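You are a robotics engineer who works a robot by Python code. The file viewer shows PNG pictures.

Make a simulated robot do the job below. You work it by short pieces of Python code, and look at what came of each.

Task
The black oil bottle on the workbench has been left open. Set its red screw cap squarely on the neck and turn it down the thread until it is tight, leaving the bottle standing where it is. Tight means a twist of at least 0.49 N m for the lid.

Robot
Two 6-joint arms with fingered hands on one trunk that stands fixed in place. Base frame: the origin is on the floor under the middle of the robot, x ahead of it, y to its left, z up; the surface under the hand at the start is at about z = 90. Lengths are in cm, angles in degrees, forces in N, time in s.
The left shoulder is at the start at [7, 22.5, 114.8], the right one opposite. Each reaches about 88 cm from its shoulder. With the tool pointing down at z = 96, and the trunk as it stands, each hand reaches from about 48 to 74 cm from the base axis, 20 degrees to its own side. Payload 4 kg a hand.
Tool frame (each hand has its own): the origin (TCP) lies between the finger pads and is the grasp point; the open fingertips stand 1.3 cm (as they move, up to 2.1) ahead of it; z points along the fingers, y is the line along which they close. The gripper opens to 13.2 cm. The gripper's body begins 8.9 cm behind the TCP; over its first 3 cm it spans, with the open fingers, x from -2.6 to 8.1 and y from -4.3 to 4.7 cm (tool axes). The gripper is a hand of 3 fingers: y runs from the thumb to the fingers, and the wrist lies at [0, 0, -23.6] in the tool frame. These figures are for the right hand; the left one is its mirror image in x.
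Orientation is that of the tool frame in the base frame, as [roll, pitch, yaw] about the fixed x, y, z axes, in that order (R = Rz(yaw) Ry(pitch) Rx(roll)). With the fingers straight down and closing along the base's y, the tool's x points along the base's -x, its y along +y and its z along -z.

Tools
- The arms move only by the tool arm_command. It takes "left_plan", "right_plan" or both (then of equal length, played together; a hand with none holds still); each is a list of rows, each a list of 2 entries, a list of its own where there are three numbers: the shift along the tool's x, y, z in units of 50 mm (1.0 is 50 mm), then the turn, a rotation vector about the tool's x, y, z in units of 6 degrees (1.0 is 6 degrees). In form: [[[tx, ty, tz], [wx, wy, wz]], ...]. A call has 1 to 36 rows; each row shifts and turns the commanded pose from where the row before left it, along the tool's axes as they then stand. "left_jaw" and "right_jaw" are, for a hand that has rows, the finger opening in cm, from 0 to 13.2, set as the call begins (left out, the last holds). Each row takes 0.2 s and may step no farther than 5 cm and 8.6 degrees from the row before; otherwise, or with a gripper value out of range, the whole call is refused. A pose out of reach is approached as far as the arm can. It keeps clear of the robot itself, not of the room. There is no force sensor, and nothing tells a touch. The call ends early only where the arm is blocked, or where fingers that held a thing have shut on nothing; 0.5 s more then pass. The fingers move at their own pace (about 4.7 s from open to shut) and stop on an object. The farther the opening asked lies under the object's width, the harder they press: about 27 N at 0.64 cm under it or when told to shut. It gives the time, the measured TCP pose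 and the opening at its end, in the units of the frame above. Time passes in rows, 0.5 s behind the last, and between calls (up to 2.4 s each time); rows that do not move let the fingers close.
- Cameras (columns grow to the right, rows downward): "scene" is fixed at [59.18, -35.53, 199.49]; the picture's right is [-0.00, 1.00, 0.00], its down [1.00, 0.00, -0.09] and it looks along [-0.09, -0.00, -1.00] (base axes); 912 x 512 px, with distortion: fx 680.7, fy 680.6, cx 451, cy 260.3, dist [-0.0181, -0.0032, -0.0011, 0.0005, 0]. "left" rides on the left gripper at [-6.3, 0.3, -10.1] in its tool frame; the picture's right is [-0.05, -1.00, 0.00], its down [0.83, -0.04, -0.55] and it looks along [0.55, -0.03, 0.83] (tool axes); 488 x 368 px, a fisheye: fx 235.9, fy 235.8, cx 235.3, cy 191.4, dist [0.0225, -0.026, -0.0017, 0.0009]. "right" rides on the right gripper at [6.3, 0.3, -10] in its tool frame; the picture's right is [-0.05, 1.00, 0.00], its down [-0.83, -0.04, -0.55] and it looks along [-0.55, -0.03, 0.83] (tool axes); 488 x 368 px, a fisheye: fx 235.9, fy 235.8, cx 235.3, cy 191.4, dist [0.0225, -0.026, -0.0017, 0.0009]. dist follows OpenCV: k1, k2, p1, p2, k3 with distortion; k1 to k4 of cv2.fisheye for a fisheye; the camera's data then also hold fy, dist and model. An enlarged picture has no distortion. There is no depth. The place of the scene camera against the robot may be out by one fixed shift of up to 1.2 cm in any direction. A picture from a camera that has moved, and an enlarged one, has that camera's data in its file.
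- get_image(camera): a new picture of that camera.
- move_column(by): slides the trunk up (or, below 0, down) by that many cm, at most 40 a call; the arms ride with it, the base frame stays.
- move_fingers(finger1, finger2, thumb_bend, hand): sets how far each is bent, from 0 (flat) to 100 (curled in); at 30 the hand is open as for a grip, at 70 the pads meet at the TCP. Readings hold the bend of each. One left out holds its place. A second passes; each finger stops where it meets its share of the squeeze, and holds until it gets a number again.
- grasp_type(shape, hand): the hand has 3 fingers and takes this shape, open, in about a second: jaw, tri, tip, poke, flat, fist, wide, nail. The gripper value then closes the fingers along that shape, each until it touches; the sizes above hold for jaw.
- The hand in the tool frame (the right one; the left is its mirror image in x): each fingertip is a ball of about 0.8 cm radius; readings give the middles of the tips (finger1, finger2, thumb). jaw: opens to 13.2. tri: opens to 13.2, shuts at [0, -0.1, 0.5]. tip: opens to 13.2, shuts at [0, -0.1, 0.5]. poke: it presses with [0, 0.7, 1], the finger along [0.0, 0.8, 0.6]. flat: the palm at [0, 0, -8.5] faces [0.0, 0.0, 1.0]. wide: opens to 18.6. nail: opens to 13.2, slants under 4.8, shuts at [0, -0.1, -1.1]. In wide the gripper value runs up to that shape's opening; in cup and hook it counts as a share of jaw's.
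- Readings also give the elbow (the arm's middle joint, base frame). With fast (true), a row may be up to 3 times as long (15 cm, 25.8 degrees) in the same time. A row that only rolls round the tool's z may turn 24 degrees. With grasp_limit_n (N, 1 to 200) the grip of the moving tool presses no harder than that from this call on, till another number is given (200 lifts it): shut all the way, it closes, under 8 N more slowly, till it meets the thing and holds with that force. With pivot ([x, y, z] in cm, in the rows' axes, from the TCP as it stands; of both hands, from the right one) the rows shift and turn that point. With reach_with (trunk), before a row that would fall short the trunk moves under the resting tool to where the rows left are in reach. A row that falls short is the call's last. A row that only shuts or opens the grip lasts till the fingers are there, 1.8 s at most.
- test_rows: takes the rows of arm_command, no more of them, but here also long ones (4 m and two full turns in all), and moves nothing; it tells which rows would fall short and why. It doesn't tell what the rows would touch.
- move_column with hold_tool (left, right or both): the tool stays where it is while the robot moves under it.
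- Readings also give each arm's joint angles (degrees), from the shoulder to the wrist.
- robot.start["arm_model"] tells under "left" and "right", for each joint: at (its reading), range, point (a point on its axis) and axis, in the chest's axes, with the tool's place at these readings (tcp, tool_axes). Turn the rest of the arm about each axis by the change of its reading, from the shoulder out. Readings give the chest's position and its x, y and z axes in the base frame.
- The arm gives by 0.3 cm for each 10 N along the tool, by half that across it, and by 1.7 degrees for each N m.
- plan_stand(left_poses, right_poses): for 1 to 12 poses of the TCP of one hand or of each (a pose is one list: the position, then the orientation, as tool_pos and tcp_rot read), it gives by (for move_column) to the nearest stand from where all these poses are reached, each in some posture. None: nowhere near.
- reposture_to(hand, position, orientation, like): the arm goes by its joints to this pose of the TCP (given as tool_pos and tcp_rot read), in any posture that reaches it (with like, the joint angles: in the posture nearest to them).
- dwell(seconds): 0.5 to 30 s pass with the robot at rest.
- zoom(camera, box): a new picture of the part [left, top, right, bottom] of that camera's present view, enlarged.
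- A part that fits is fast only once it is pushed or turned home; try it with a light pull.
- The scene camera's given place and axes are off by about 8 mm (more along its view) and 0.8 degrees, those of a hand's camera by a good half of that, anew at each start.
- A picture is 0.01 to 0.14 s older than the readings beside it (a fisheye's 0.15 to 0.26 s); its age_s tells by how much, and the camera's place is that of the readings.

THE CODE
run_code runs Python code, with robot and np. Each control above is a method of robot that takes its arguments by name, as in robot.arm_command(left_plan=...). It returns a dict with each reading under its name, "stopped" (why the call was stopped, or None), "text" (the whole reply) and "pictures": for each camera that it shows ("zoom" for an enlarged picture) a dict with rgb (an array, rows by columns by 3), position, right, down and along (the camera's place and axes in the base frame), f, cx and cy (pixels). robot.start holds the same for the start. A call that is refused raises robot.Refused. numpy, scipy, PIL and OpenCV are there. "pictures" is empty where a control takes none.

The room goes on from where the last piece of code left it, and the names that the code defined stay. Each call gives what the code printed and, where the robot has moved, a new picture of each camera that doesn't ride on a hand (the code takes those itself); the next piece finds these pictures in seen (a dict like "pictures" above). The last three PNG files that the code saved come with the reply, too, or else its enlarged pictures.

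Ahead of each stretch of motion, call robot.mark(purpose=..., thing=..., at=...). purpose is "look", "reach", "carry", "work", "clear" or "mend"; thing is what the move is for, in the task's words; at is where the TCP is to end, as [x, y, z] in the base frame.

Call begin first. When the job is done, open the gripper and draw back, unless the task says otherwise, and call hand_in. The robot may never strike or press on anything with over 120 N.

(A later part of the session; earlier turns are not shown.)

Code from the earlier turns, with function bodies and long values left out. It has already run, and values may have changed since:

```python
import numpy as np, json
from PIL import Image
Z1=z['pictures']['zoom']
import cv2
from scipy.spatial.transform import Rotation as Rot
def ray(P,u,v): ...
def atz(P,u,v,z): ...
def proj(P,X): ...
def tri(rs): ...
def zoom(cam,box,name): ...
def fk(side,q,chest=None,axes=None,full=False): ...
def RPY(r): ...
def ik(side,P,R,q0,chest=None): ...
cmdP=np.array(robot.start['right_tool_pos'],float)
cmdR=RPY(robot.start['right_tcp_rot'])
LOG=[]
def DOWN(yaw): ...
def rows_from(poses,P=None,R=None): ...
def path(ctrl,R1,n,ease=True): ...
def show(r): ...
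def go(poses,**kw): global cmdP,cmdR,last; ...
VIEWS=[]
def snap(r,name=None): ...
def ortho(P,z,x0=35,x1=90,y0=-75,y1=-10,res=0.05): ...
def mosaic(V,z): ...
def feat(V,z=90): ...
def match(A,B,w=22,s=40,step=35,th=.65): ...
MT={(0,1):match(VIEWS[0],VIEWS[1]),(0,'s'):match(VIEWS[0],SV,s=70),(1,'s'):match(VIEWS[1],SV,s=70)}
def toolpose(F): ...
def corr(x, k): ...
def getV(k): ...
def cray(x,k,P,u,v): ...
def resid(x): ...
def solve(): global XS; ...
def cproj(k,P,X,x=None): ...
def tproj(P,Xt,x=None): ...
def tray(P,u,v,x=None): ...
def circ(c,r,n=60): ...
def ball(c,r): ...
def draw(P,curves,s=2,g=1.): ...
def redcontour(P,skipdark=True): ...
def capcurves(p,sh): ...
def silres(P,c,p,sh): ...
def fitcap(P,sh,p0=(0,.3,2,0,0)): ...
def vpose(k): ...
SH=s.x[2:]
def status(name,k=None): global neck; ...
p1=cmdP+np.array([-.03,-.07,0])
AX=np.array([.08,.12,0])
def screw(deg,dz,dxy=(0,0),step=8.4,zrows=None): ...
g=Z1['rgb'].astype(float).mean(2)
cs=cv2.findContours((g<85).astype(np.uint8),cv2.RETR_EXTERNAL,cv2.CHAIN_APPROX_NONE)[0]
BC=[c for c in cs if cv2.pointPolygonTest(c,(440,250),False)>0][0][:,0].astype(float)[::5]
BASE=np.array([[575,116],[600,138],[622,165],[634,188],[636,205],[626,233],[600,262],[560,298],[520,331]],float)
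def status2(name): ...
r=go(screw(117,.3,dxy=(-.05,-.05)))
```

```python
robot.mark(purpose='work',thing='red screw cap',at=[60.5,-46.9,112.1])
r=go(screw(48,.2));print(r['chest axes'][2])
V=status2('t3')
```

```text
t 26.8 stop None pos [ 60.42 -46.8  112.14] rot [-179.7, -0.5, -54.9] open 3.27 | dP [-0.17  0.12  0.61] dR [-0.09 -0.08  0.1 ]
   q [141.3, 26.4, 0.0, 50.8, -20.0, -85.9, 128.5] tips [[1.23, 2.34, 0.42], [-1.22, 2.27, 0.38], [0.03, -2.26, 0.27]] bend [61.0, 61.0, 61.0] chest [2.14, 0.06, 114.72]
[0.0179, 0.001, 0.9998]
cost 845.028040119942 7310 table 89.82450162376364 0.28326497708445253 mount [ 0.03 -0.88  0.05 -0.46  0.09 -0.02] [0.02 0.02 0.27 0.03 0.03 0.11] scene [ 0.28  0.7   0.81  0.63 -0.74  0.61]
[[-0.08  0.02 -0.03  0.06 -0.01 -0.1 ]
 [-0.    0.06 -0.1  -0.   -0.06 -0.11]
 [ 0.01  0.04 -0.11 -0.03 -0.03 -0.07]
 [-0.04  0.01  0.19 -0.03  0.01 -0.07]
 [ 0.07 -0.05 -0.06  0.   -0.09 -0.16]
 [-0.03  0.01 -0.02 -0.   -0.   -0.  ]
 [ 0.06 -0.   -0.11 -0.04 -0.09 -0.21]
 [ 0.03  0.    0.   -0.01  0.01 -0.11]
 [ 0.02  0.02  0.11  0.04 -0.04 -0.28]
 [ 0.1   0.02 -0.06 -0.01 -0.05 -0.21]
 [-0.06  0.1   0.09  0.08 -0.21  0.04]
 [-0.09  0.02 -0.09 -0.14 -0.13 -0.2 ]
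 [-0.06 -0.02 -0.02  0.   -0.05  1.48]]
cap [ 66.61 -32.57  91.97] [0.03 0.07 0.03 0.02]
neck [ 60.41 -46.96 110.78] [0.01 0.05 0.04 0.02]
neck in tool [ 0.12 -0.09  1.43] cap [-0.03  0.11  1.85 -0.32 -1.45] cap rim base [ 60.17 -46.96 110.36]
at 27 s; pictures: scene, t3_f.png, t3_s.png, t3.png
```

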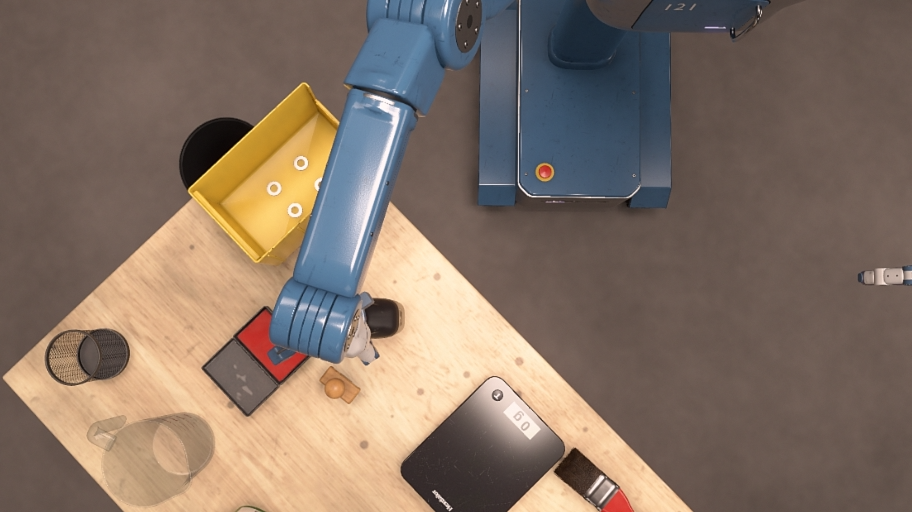

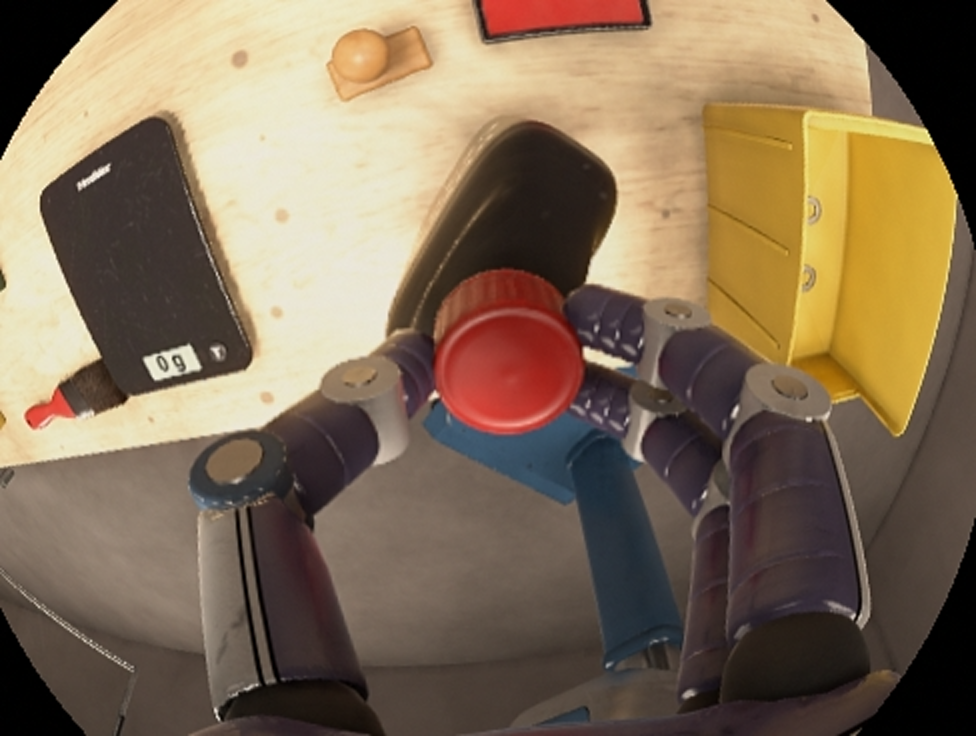

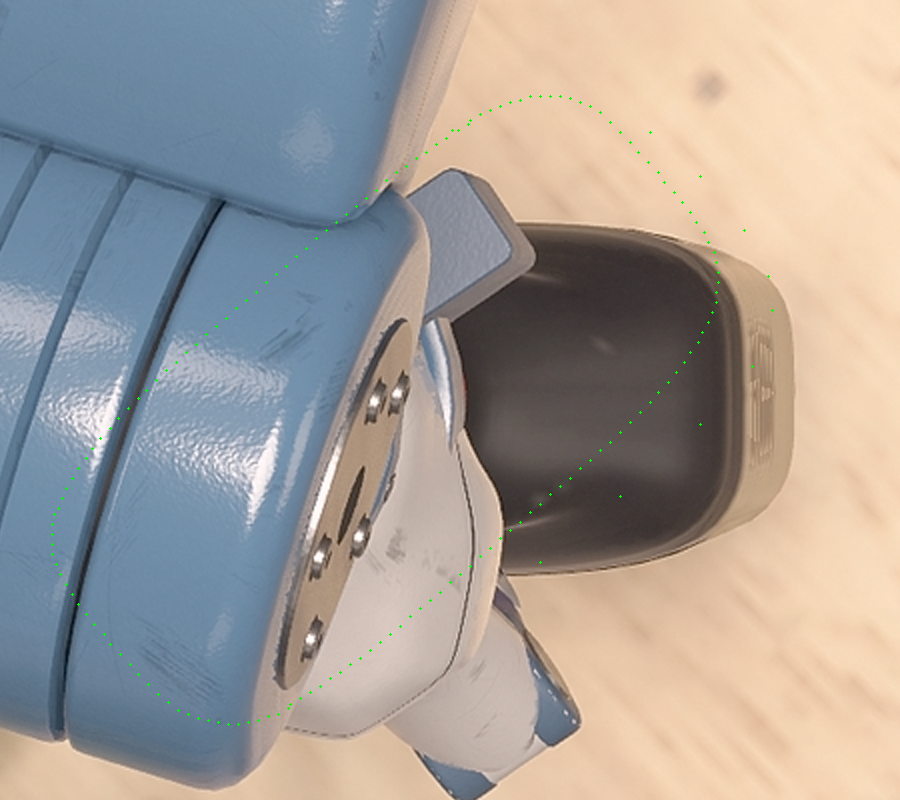

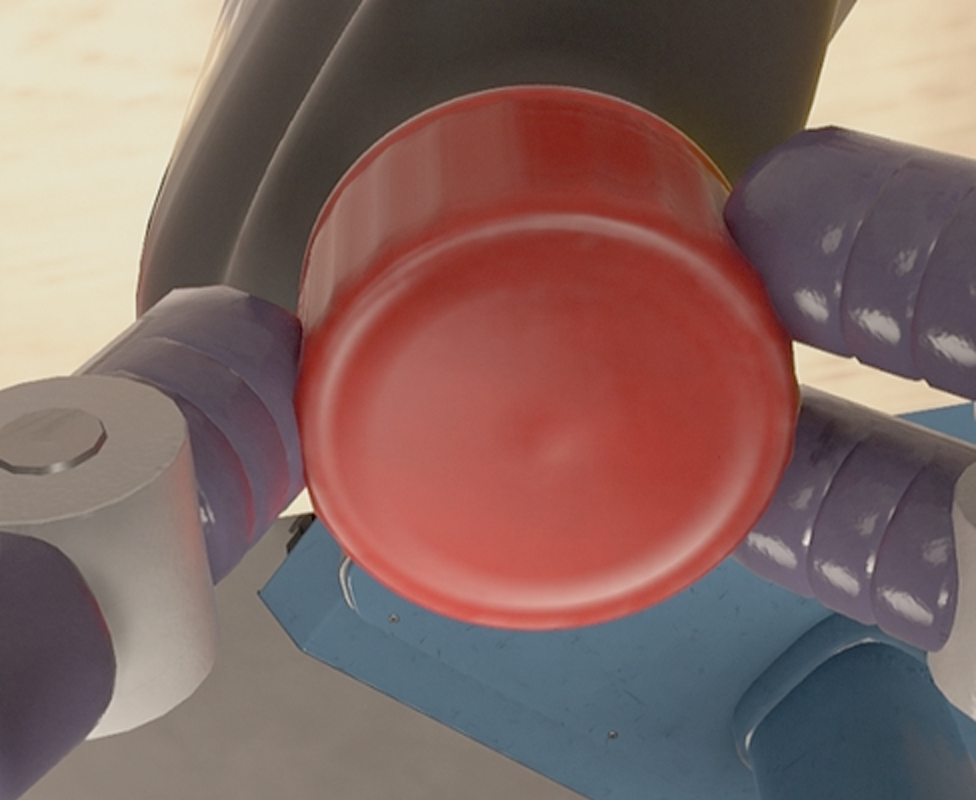

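```python
Vold=VIEWS[-1];k=len(VIEWS)-1
print([len(MT[(a,k)]) for a in (0,1,4)],[T['age_s'] for T in Vold['tiles']],Vold['full']['age_s'])
for a in (0,1,4): MT.pop((a,k))
V=status2('t3b')
print([len(MT[(a,k+1)]) for a in (0,1,4)],[T['age_s'] for T in V['tiles']])
print(V['full']['right']*100,Vold['full']['right']*100)
print(r['text'])
```

```text
[82, 79, 66] [0.192, 0.192, 0.192, 0.192, 0.192, 0.192, 0.192, 0.192, 0.192] 0.192
cost 846.7357736628521 7319 table 89.82537847834087 0.2832614844270281 mount [ 0.03 -0.88  0.05 -0.46  0.09 -0.02] [0.02 0.02 0.27 0.03 0.03 0.11] scene [ 0.28  0.7   0.81  0.63 -0.74  0.61]
[[-0.08  0.02 -0.03  0.05 -0.01 -0.1 ]
 [-0.    0.07 -0.1  -0.01 -0.06 -0.11]
 [ 0.01  0.04 -0.11 -0.03 -0.03 -0.07]
 [-0.04  0.01  0.18 -0.03  0.01 -0.07]
 [ 0.07 -0.05 -0.06  0.   -0.09 -0.16]
 [-0.03  0.01 -0.02  0.   -0.    0.  ]
 [ 0.06 -0.   -0.11 -0.04 -0.08 -0.21]
 [ 0.03  0.    0.   -0.01  0.01 -0.11]
 [ 0.02  0.02  0.11  0.04 -0.03 -0.28]
 [ 0.1   0.02 -0.06 -0.02 -0.05 -0.21]
 [-0.06  0.1   0.09  0.08 -0.21  0.04]
 [-0.09  0.02 -0.09 -0.14 -0.13 -0.2 ]
 [ 0.03  0.03 -0.02  0.    0.   -0.  ]
 [-0.06 -0.02 -0.02  0.   -0.05  1.48]]
cap [ 66.6  -32.57  91.97] [0.03 0.07 0.03 0.02]
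neck [ 60.41 -46.96 110.78] [0.01 0.05 0.04 0.02]
neck in tool [ 0.12 -0.09  1.43] cap [-0.03  0.11  1.85 -0.24 -1.39] cap rim base [ 60.17 -46.97 110.36]
[81, 80, 66] [0.192, 0.192, 0.192, 0.192, 0.192, 0.192, 0.192, 0.192, 0.192]
[-84.71 -53.14  -0.7 ] [-84.71 -53.14  -0.7 ]
t: 26.8
left_tool_pos: [54.63, 22.62, 121.78]
left_tcp_rot: [-179.9, -0.1, 179.9]
left_opening: 13.19
left_shape: jaw
left_bend: [30.0, 30.0, 30.0]
left_fingertips: [[-1.21, 7.38, 0.55], [1.24, 7.4, 0.51], [-0.03, -7.47, 0.36]]
left_joint angles: [161.3, 0.0, 0.0, 72.9, 0.0, -87.5, 90.0]
left_elbow: [20.03, 22.42, 144.49]
right_tool_pos: [60.42, -46.8, 112.14]
right_tcp_rot: [-179.7, -0.5, -54.9]
right_opening: 3.27
right_shape: jaw
right_bend: [61.0, 61.0, 61.0]
right_fingertips: [[1.23, 2.34, 0.42], [-1.22, 2.27, 0.38], [0.03, -2.26, 0.27]]
right_joint angles: [141.3, 26.4, 0.0, 50.8, -20.0, -85.9, 128.5]
right_elbow: [27.6, -36.97, 135.38]
right joints allow a turn about the tool's z of: [40.0, -300.0]
trunk travel left (down, up): [-68.1, 15.9]
chest position: [2.14, 0.06, 114.72]
chest axes: [[0.9998, 0.0, -0.0179], [0.0, 1.0, -0.001], [0.0179, 0.001, 0.9998]]
at 27 s; pictures: t3b_f.png, t3b_s.png, t3b.png
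```

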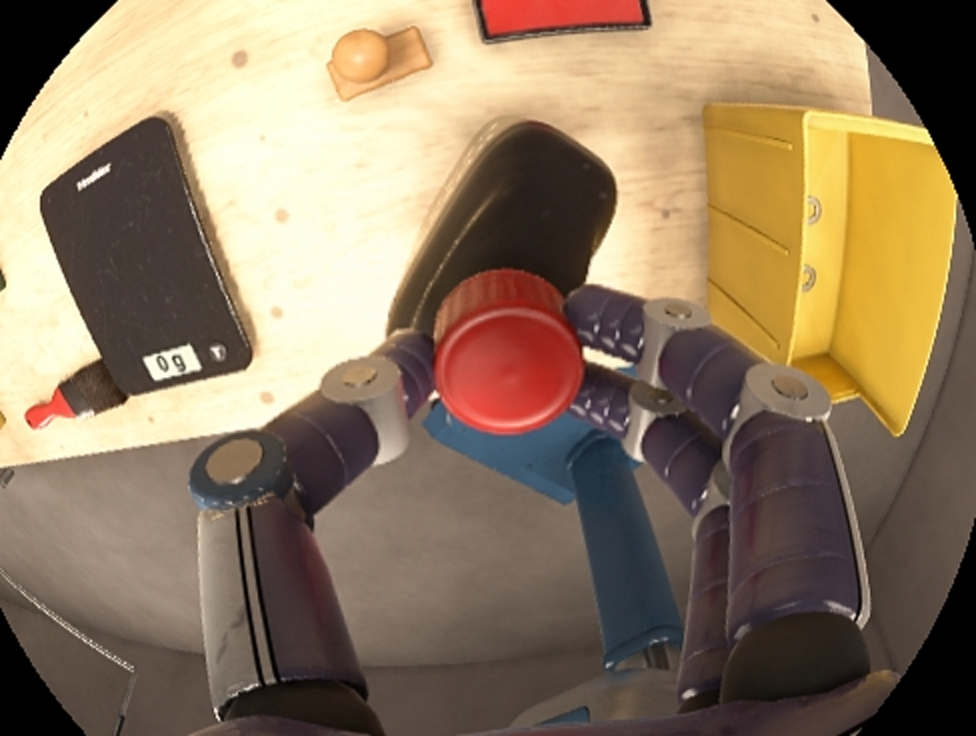

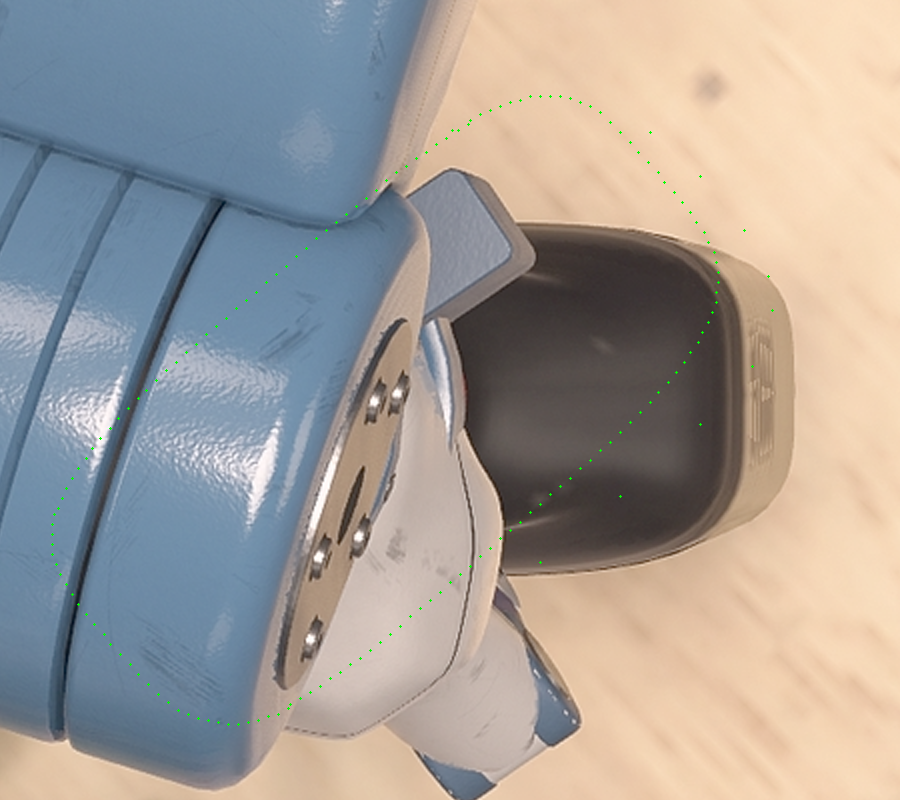

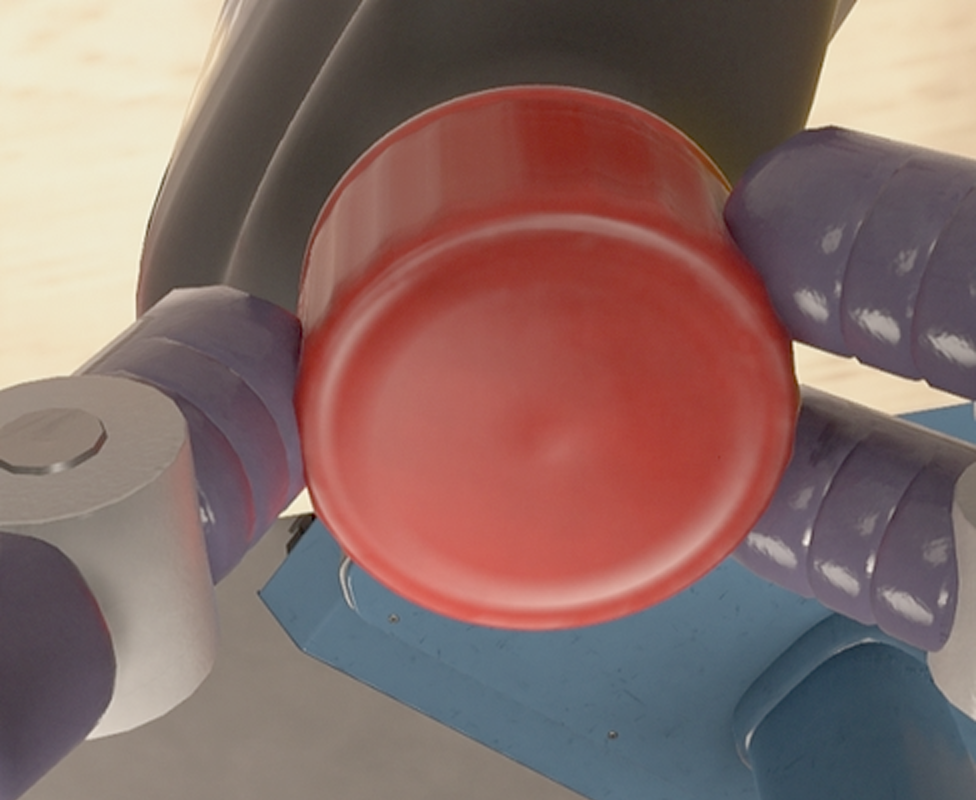

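```python
k=len(VIEWS)-1
for a in (0,1,4): MT.pop((a,k))
last=r=robot.dwell(seconds=0.5);show(r);print(r['chest axes'][2])
V=status2('t3c')
print(V['full']['right']*100,V['full']['age_s'])
```

```text
t 27.3 stop None pos [ 60.4  -46.8  112.14] rot [-179.7, -0.6, -54.9] open 3.27 | dP [-0.19  0.12  0.61] dR [-0.17 -0.14  0.1 ]
   q [141.2, 26.4, 0.0, 50.8, -20.1, -85.9, 128.6] tips [[1.23, 2.34, 0.42], [-1.22, 2.27, 0.38], [0.03, -2.26, 0.27]] bend [61.0, 61.0, 61.0] chest [2.12, 0.07, 114.72]
[0.0177, 0.0011, 0.9998]
cost 654.503670772322 7336 table 89.80525835880336 0.28325562858106956 mount [ 0.04 -0.87  0.07 -0.45  0.09  0.11] [0.02 0.02 0.27 0.03 0.03 0.11] scene [ 0.28  0.75  0.79  0.6  -0.73  0.63]
[[-0.07  0.02 -0.03  0.05 -0.    0.04]
 [-0.    0.07 -0.1  -0.02 -0.05  0.03]
 [ 0.    0.05 -0.11 -0.04 -0.03  0.05]
 [-0.04  0.01  0.18 -0.04  0.01  0.  ]
 [ 0.06 -0.04 -0.06  0.   -0.09 -0.02]
 [-0.03  0.01 -0.02  0.    0.   -0.  ]
 [ 0.06  0.   -0.11 -0.04 -0.08 -0.07]
 [ 0.02  0.01  0.01 -0.01  0.02  0.03]
 [ 0.01  0.02  0.11  0.03 -0.03 -0.14]
 [ 0.09  0.03 -0.06 -0.02 -0.05 -0.08]
 [-0.06  0.08  0.09  0.06 -0.21  0.18]
 [-0.12  0.02 -0.08 -0.15 -0.11 -0.06]
 [ 0.03  0.03 -0.02  0.   -0.    0.  ]
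 [ 0.03  0.03 -0.02 -0.    0.    0.  ]
 [ 0.01 -0.03 -0.02  0.02 -0.05  0.04]]
cap [ 66.58 -32.58  91.95] [0.03 0.07 0.03 0.02]
neck [ 60.4  -46.97 110.76] [0.02 0.05 0.04 0.02]
neck in tool [ 0.07 -0.04  1.45] cap [-0.02  0.11  1.86 -0.38 -1.56] cap rim base [ 60.23 -46.99 110.34]
[-84.72 -53.14  -0.68] 0.202
at 27 s; pictures: scene, t3c_f.png, t3c_s.png, t3c.png
```

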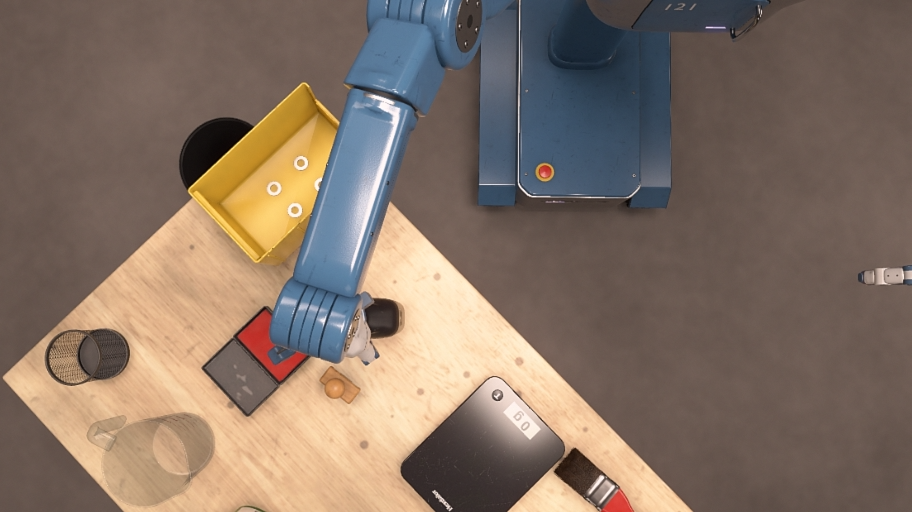

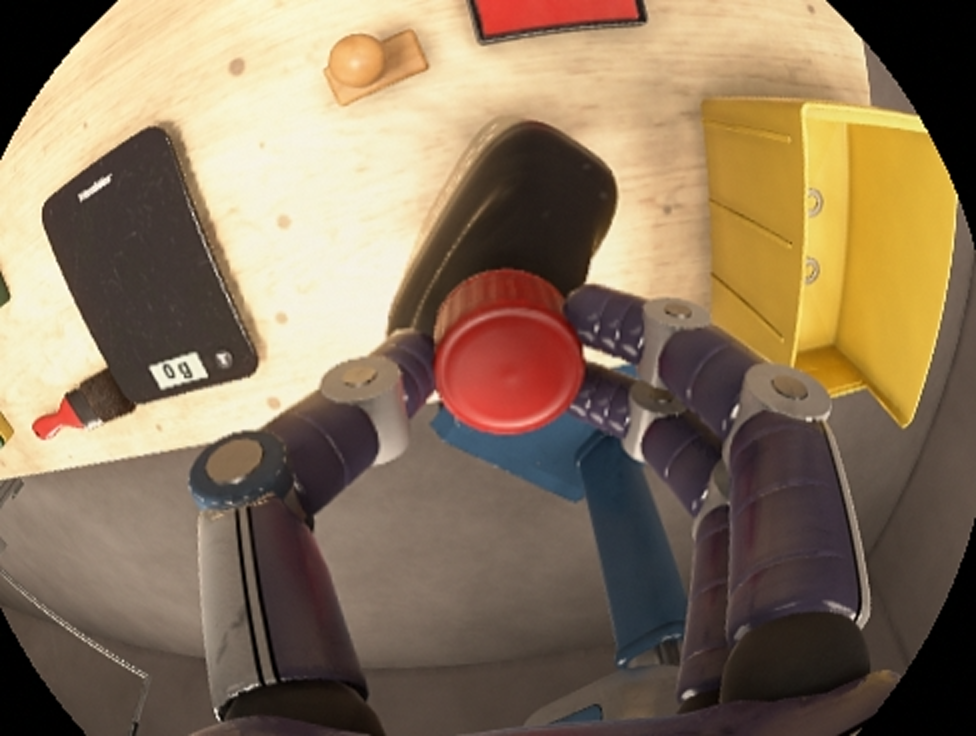

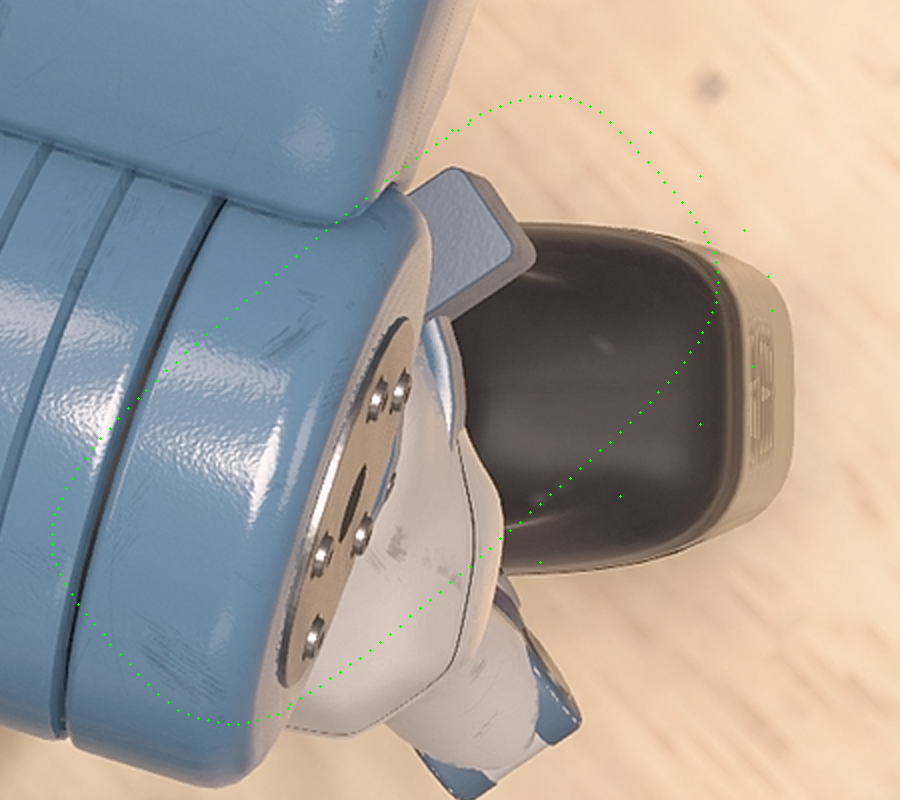

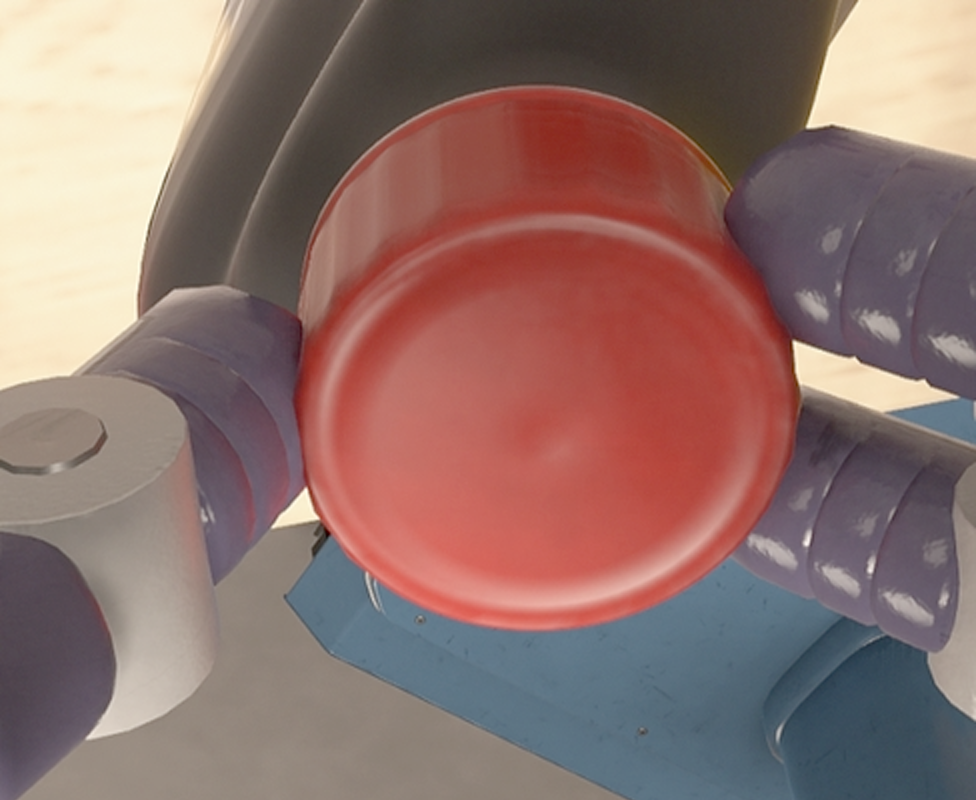

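```python
robot.mark(purpose='work',thing='red screw cap',at=[60.5,-46.9,112.0])
pre=[(cmdP+np.array([.2,-.05,-.8])*s,cmdR) for s in (.3,.6,.85,1)]
keep=cmdP.copy();cmdP=pre[-1][0].copy();tw=screw(14,.05,step=2.0);cmdP=keep
r=go(pre+tw+[tw[-1]]);print(r['chest axes'][2])
Vprev=V;V=status2('t4')
Image.fromarray(np.hstack([draw(Vprev['C'],[],g=.6),draw(V['C'],[],g=.6)])).save('t4.png')
```

```text
t 29.8 stop None pos [ 60.48 -46.79 112.16] rot [-179.5, -0.7, -68.6] open 3.3 | dP [-0.34  0.19  1.48] dR [-0.32 -0.27  0.4 ]
   q [140.5, 26.3, 0.0, 50.1, -19.9, -85.8, 142.1] tips [[1.23, 2.34, 0.42], [-1.22, 2.27, 0.38], [0.03, -2.26, 0.27]] bend [61.0, 61.0, 61.0] chest [1.88, 0.15, 114.73]
[0.0159, 0.002, 0.9999]
cost 772.8608573423624 7933 table 89.81774637984485 0.28281412907080433 mount [ 0.04 -0.87  0.07 -0.43  0.1   0.03] [0.02 0.02 0.27 0.03 0.03 0.11] scene [ 0.24  0.78  0.78  0.58 -0.75  0.63]
[[-0.07  0.02 -0.03  0.06 -0.01 -0.04]
 [ 0.    0.07 -0.09 -0.   -0.05 -0.05]
 [ 0.    0.04 -0.11 -0.02 -0.03 -0.02]
 [-0.04  0.01  0.19 -0.04  0.01 -0.04]
 [ 0.06 -0.04 -0.05  0.01 -0.08 -0.1 ]
 [-0.03  0.01 -0.02 -0.   -0.    0.  ]
 [ 0.06  0.01 -0.1  -0.03 -0.07 -0.15]
 [ 0.03  0.01  0.01 -0.01  0.03 -0.05]
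 [ 0.02  0.03  0.12  0.04 -0.02 -0.22]
 [ 0.09  0.03 -0.05 -0.01 -0.04 -0.16]
 [-0.07  0.09  0.1   0.06 -0.23  0.1 ]
 [-0.12  0.03 -0.08 -0.17 -0.11 -0.14]
 [ 0.03  0.03 -0.02  0.    0.   -0.  ]
 [ 0.03  0.03 -0.02 -0.    0.   -0.  ]
 [ 0.01 -0.02 -0.02  0.01 -0.04 -0.04]
 [ 0.   -0.02 -0.06  0.02 -0.16  0.92]]
cap [ 66.58 -32.58  91.96] [0.03 0.07 0.03 0.02]
neck [ 60.39 -46.96 110.77] [0.02 0.05 0.04 0.02]
neck in tool [0.03 0.08 1.3 ] cap [-0.02  0.14  1.75 -0.31 -1.89] cap rim base [ 60.32 -46.93 110.32]
at 30 s; pictures: scene, t4_f.png, t4_s.png, t4.png
```

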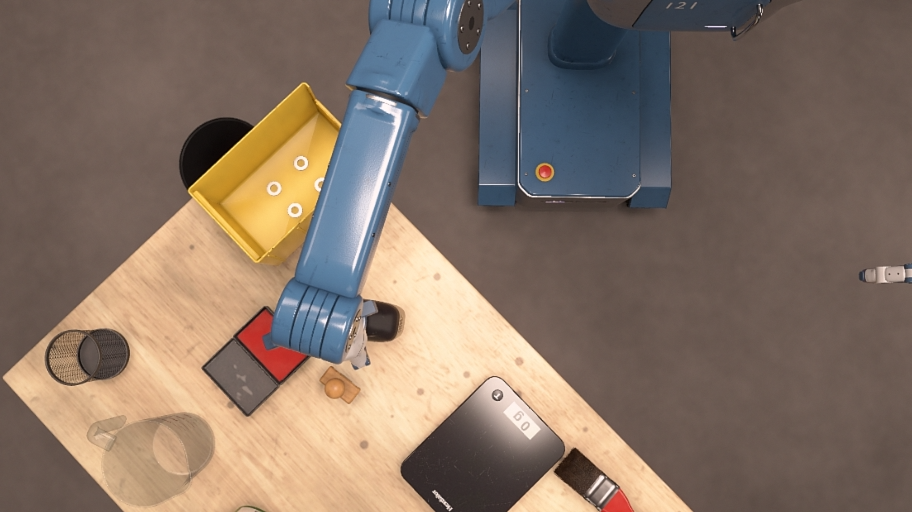

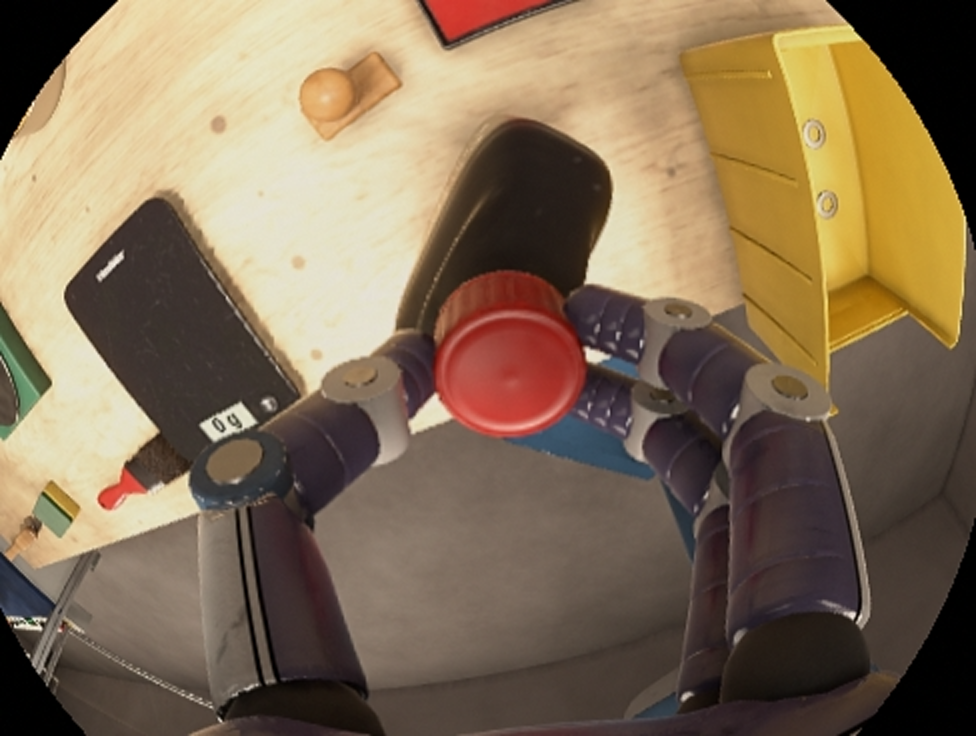

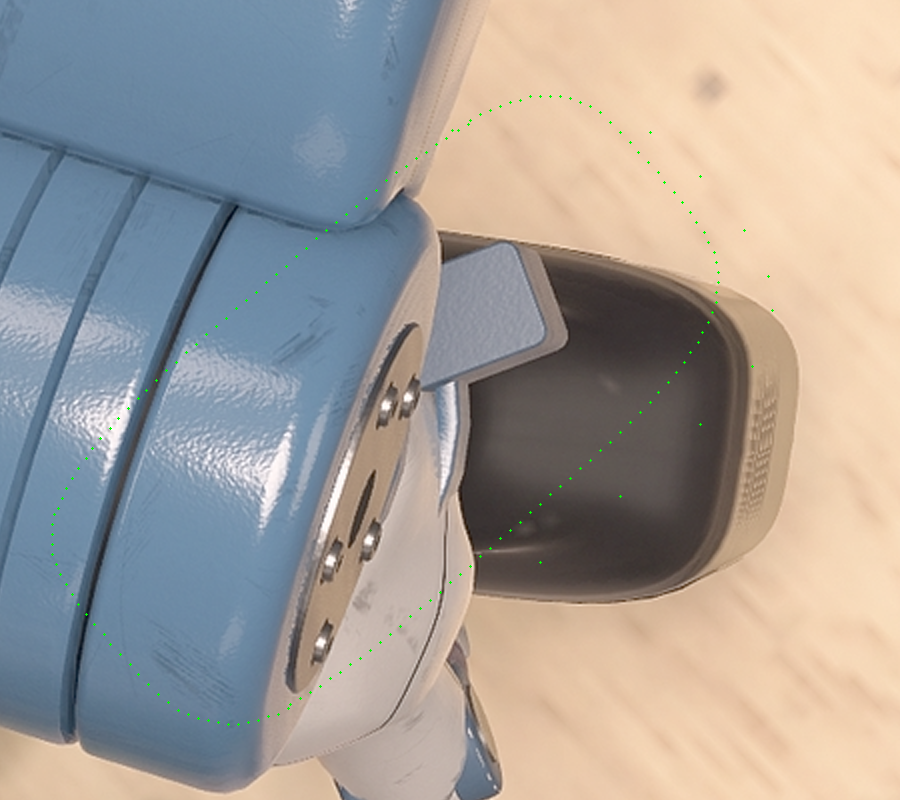

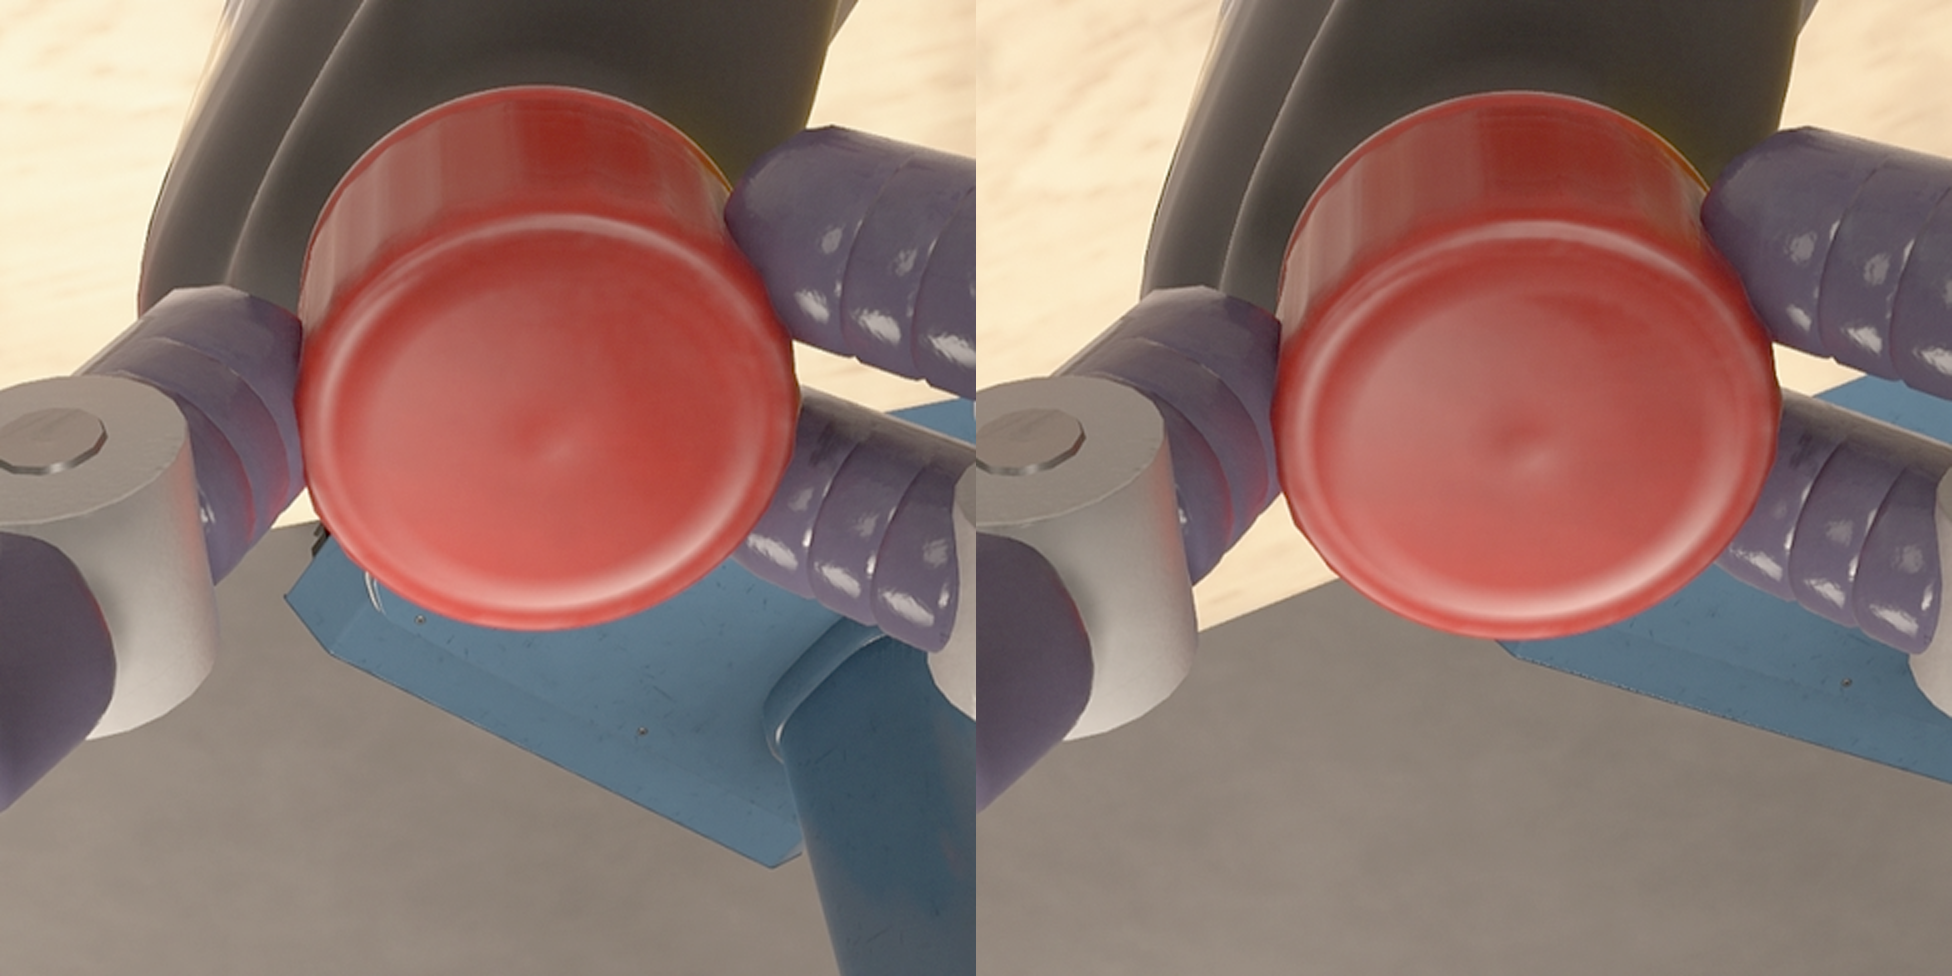

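```python
k=len(VIEWS)-1
for a in (0,1,4): MT.pop((a,k))
last=r=robot.dwell(seconds=0.5);show(r);print(r['chest axes'])
V=status2('t4b')
def bottle_sil(k,z=105.0):
    # dark silhouette of the bottle in the tool-aligned horizontal plane
    V=VIEWS[k];xs=np.arange(-9,9,.03);X,Y=np.meshgrid(-xs,xs,indexing='ij')
    P,R=vpose(k);W=np.stack([X.ravel(),Y.ravel(),np.full(X.size,P[2]-z)],1)
    out=np.zeros(X.shape+(3,),np.uint8)
    for i in (0,1,6,7,3,4):
        T=V['tiles'][i];uv=tproj(T,W).astype(np.float32);mx=uv[:,0].reshape(X.shape);my=uv[:,1].reshape(X.shape)
        m=(mx>1)&(mx<486)&(my>1)&(my<486);out[m]=cv2.remap(T['rgb'],mx,my,cv2.INTER_LINEAR)[m]
    return (255*(out/255.)**.55).astype(np.uint8)
Image.fromarray(np.hstack([bottle_sil(k) for k in (11,14,len(VIEWS)-1)])).save('bs.png')
```

```text
t 30.3 stop None pos [ 60.49 -46.79 112.16] rot [-179.5, -0.7, -68.6] open 3.3 | dP [-0.33  0.19  1.48] dR [-0.32 -0.27  0.4 ]
   q [140.5, 26.3, 0.0, 50.0, -19.9, -85.8, 142.1] tips [[1.23, 2.34, 0.42], [-1.22, 2.27, 0.38], [0.03, -2.26, 0.27]] bend [61.0, 61.0, 61.0] chest [1.89, 0.16, 114.73]
[[0.9999, 0.0, -0.016], [0.0, 1.0, -0.002], [0.016, 0.002, 0.9999]]
cost 701.9475066499778 7956 table 89.82405297587538 0.2828475534514454 mount [ 0.04 -0.86  0.06 -0.43  0.1   0.1 ] [0.02 0.02 0.27 0.03 0.03 0.11] scene [ 0.26  0.78  0.78  0.58 -0.74  0.64]
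[[-0.07  0.02 -0.03  0.07 -0.01  0.04]
 [ 0.    0.07 -0.09 -0.01 -0.04  0.03]
 [ 0.    0.04 -0.11 -0.03 -0.03  0.05]
 [-0.04  0.01  0.19 -0.04  0.01  0.  ]
 [ 0.07 -0.04 -0.05  0.01 -0.08 -0.02]
 [-0.03  0.01 -0.02 -0.   -0.    0.  ]
 [ 0.06  0.   -0.1  -0.03 -0.07 -0.07]
 [ 0.03  0.01  0.01 -0.01  0.03  0.04]
 [ 0.02  0.02  0.11  0.04 -0.02 -0.13]
 [ 0.09  0.03 -0.05 -0.01 -0.04 -0.07]
 [-0.07  0.09  0.1   0.06 -0.23  0.18]
 [-0.11  0.03 -0.08 -0.17 -0.11 -0.06]
 [ 0.03  0.03 -0.02 -0.   -0.    0.  ]
 [ 0.03  0.03 -0.02  0.   -0.    0.  ]
 [ 0.02 -0.02 -0.02  0.01 -0.04  0.05]
 [ 0.01  0.02  0.01  0.   -0.    0.  ]
 [-0.02 -0.01 -0.05  0.02 -0.15 -0.06]]
cap [ 66.58 -32.58  91.97] [0.03 0.07 0.03 0.02]
neck [ 60.4  -46.96 110.77] [0.02 0.04 0.04 0.02]
neck in tool [0.06 0.06 1.3 ] cap [-0.02  0.16  1.74 -0.72 -1.77] cap rim base [ 60.29 -46.93 110.34]
at 30 s; pictures: scene, t4b_s.png, t4b.png, bs.png
```

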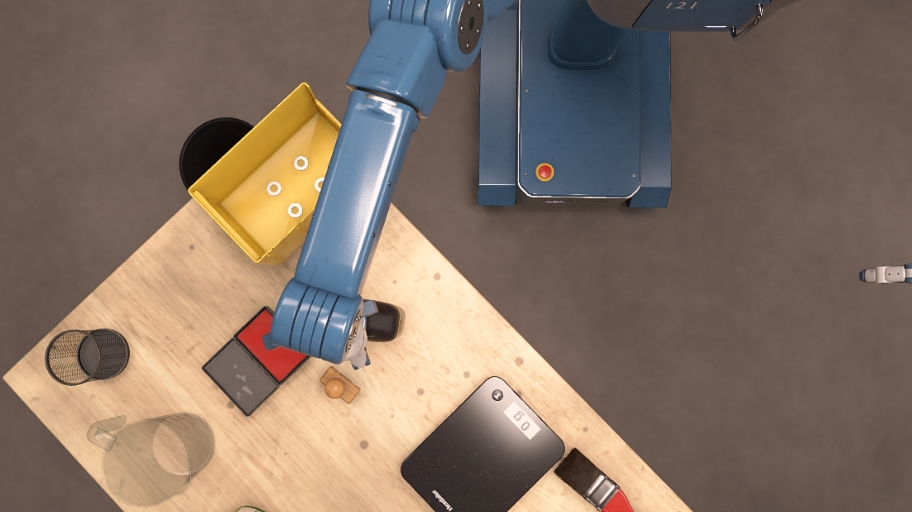

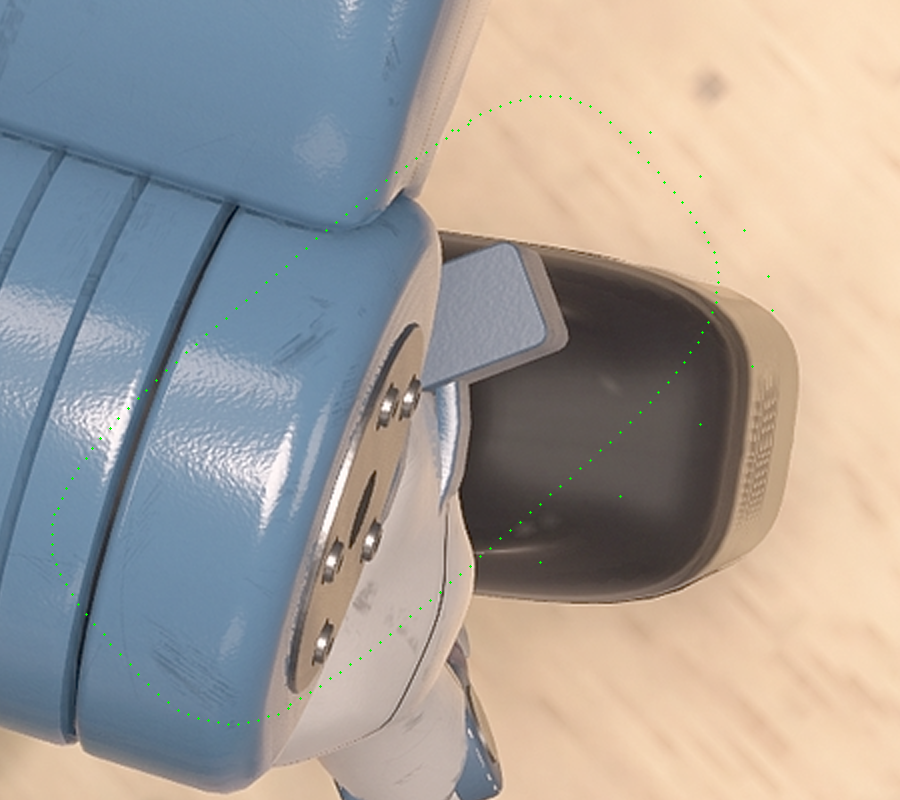

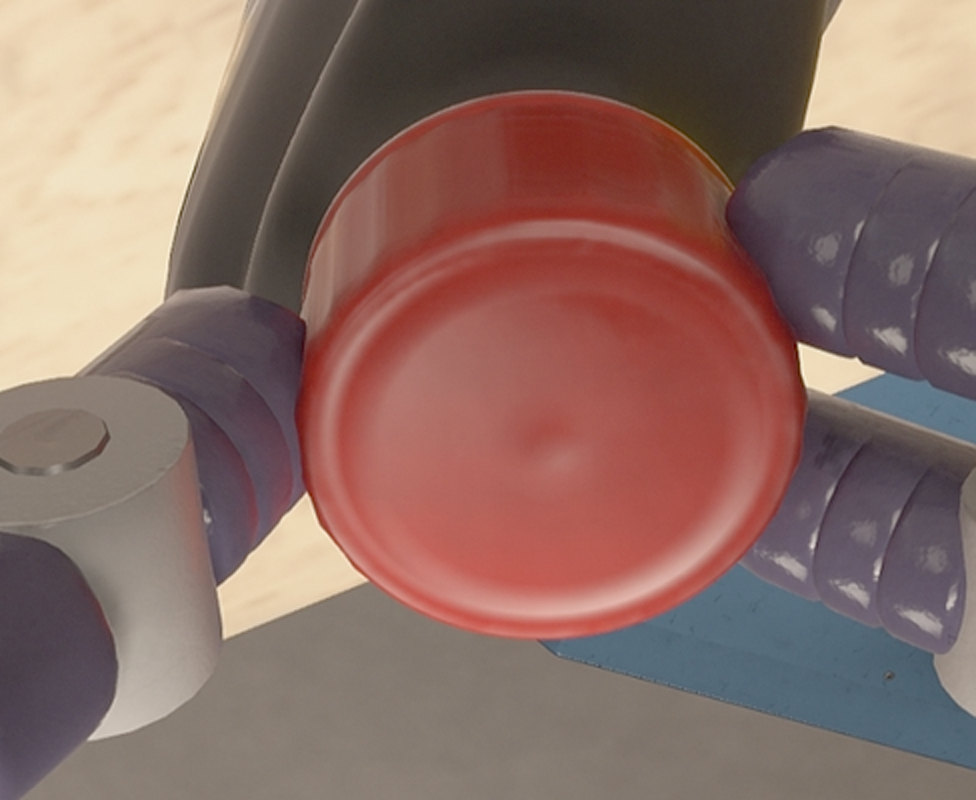

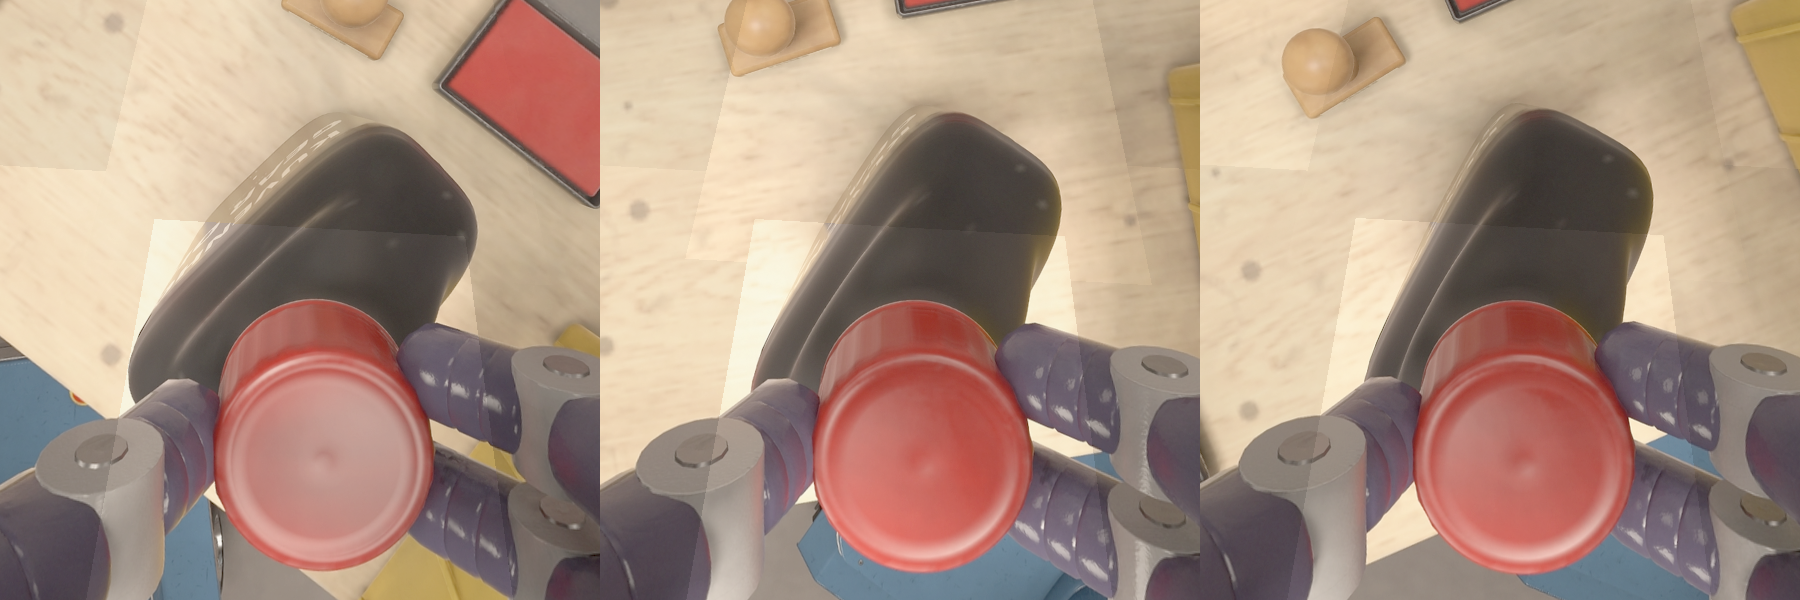

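```python
def unwrap(V):
    p=fitcap(V['C'],SH)[0];Rc=Rot.from_rotvec(np.radians([p[3],p[4],0])).as_matrix()
    a=np.radians(np.arange(-75,75,.1));h=np.linspace(0.1,-2.3,130);A,H=np.meshgrid(a,h)
    W=np.stack([1.92*np.cos(A).ravel(),1.92*np.sin(A).ravel(),H.ravel()],1)@Rc.T+p[:3]
    uv=tproj(V['N'],W).astype(np.float32)
    im=cv2.remap(V['N']['rgb'],uv[:,0].reshape(A.shape),uv[:,1].reshape(A.shape),cv2.INTER_CUBIC)
    g=np.log(im[...,1].astype(np.float32)+5);g=cv2.GaussianBlur(g,(0,0),3,sigmaY=4);d=cv2.GaussianBlur(g,(0,0),40,sigmaY=.1)
    return p,im,np.clip(128+(g-d)*900,0,255).astype(np.uint8)
rows=[]
for k in (9,10,11,14,16):
    p,im,e=unwrap(VIEWS[k]);print(k,p);rows+=[(255*(im/255.)**.6).astype(np.uint8),np.dstack([e]*3)]
im=np.vstack(rows)
for x in range(0,1500,100): im[::4,x]=(0,255,0)
Image.fromarray(im).save('unwrap.png')
for k in range(len(VIEWS)):
    P,R=vpose(k);print(k,np.degrees(Rot.from_matrix(R@VIEWS[k]['cmd'][1].T).as_rotvec()),P-VIEWS[k]['cmd'][0])
```

```text
9 [0.03 0.13 1.94 0.91 0.08]
10 [0.05 0.1  1.88 0.95 0.03]
11 [0.03 0.09 1.86 1.5  0.45]
14 [-0.02  0.12  1.86 -0.36 -1.56]
16 [-0.02  0.16  1.74 -0.72 -1.77]
0 [0.11 0.02 0.01] [ 0.08 -0.01  0.04]
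1 [ 0.1  -0.03  0.26] [-0.03 -0.15 -0.06]
2 [0.22 0.51 0.01] [-0.09  0.09 -0.04]
3 [ 0.15  0.6  -0.06] [-0.05  0.28  0.24]
4 [ 0.19  0.56 -0.04] [-0.18 -0.02 -0.09]
5 [-0.03  0.17  0.07] [-0.17  0.06  0.75]
6 [ 0.3   0.49 -0.05] [-0.12 -0.08 -0.04]
7 [0.29 0.43 0.02] [-0.25 -0.08  0.06]
8 [ 0.29  0.47 -0.  ] [-0.18  0.01  0.19]
9 [ 0.39  0.56 -0.03] [-0.21 -0.02  0.16]
10 [ 0.11 -0.04  0.22] [-0.1   0.16  0.36]
11 [-0.23 -0.22 -0.12] [-0.04 -0.03  0.51]
12 [-0.08 -0.18  0.11] [-0.25  0.05  0.67]
13 [-0.08 -0.18  0.11] [-0.25  0.05  0.67]
14 [-0.09 -0.22  0.16] [-0.28 -0.    0.69]
15 [-0.37 -0.16  0.5 ] [-0.38  0.14  1.46]
16 [-0.36 -0.3   0.43] [-0.4   0.11  1.4 ]
at 30 s; pictures: unwrap.png
```

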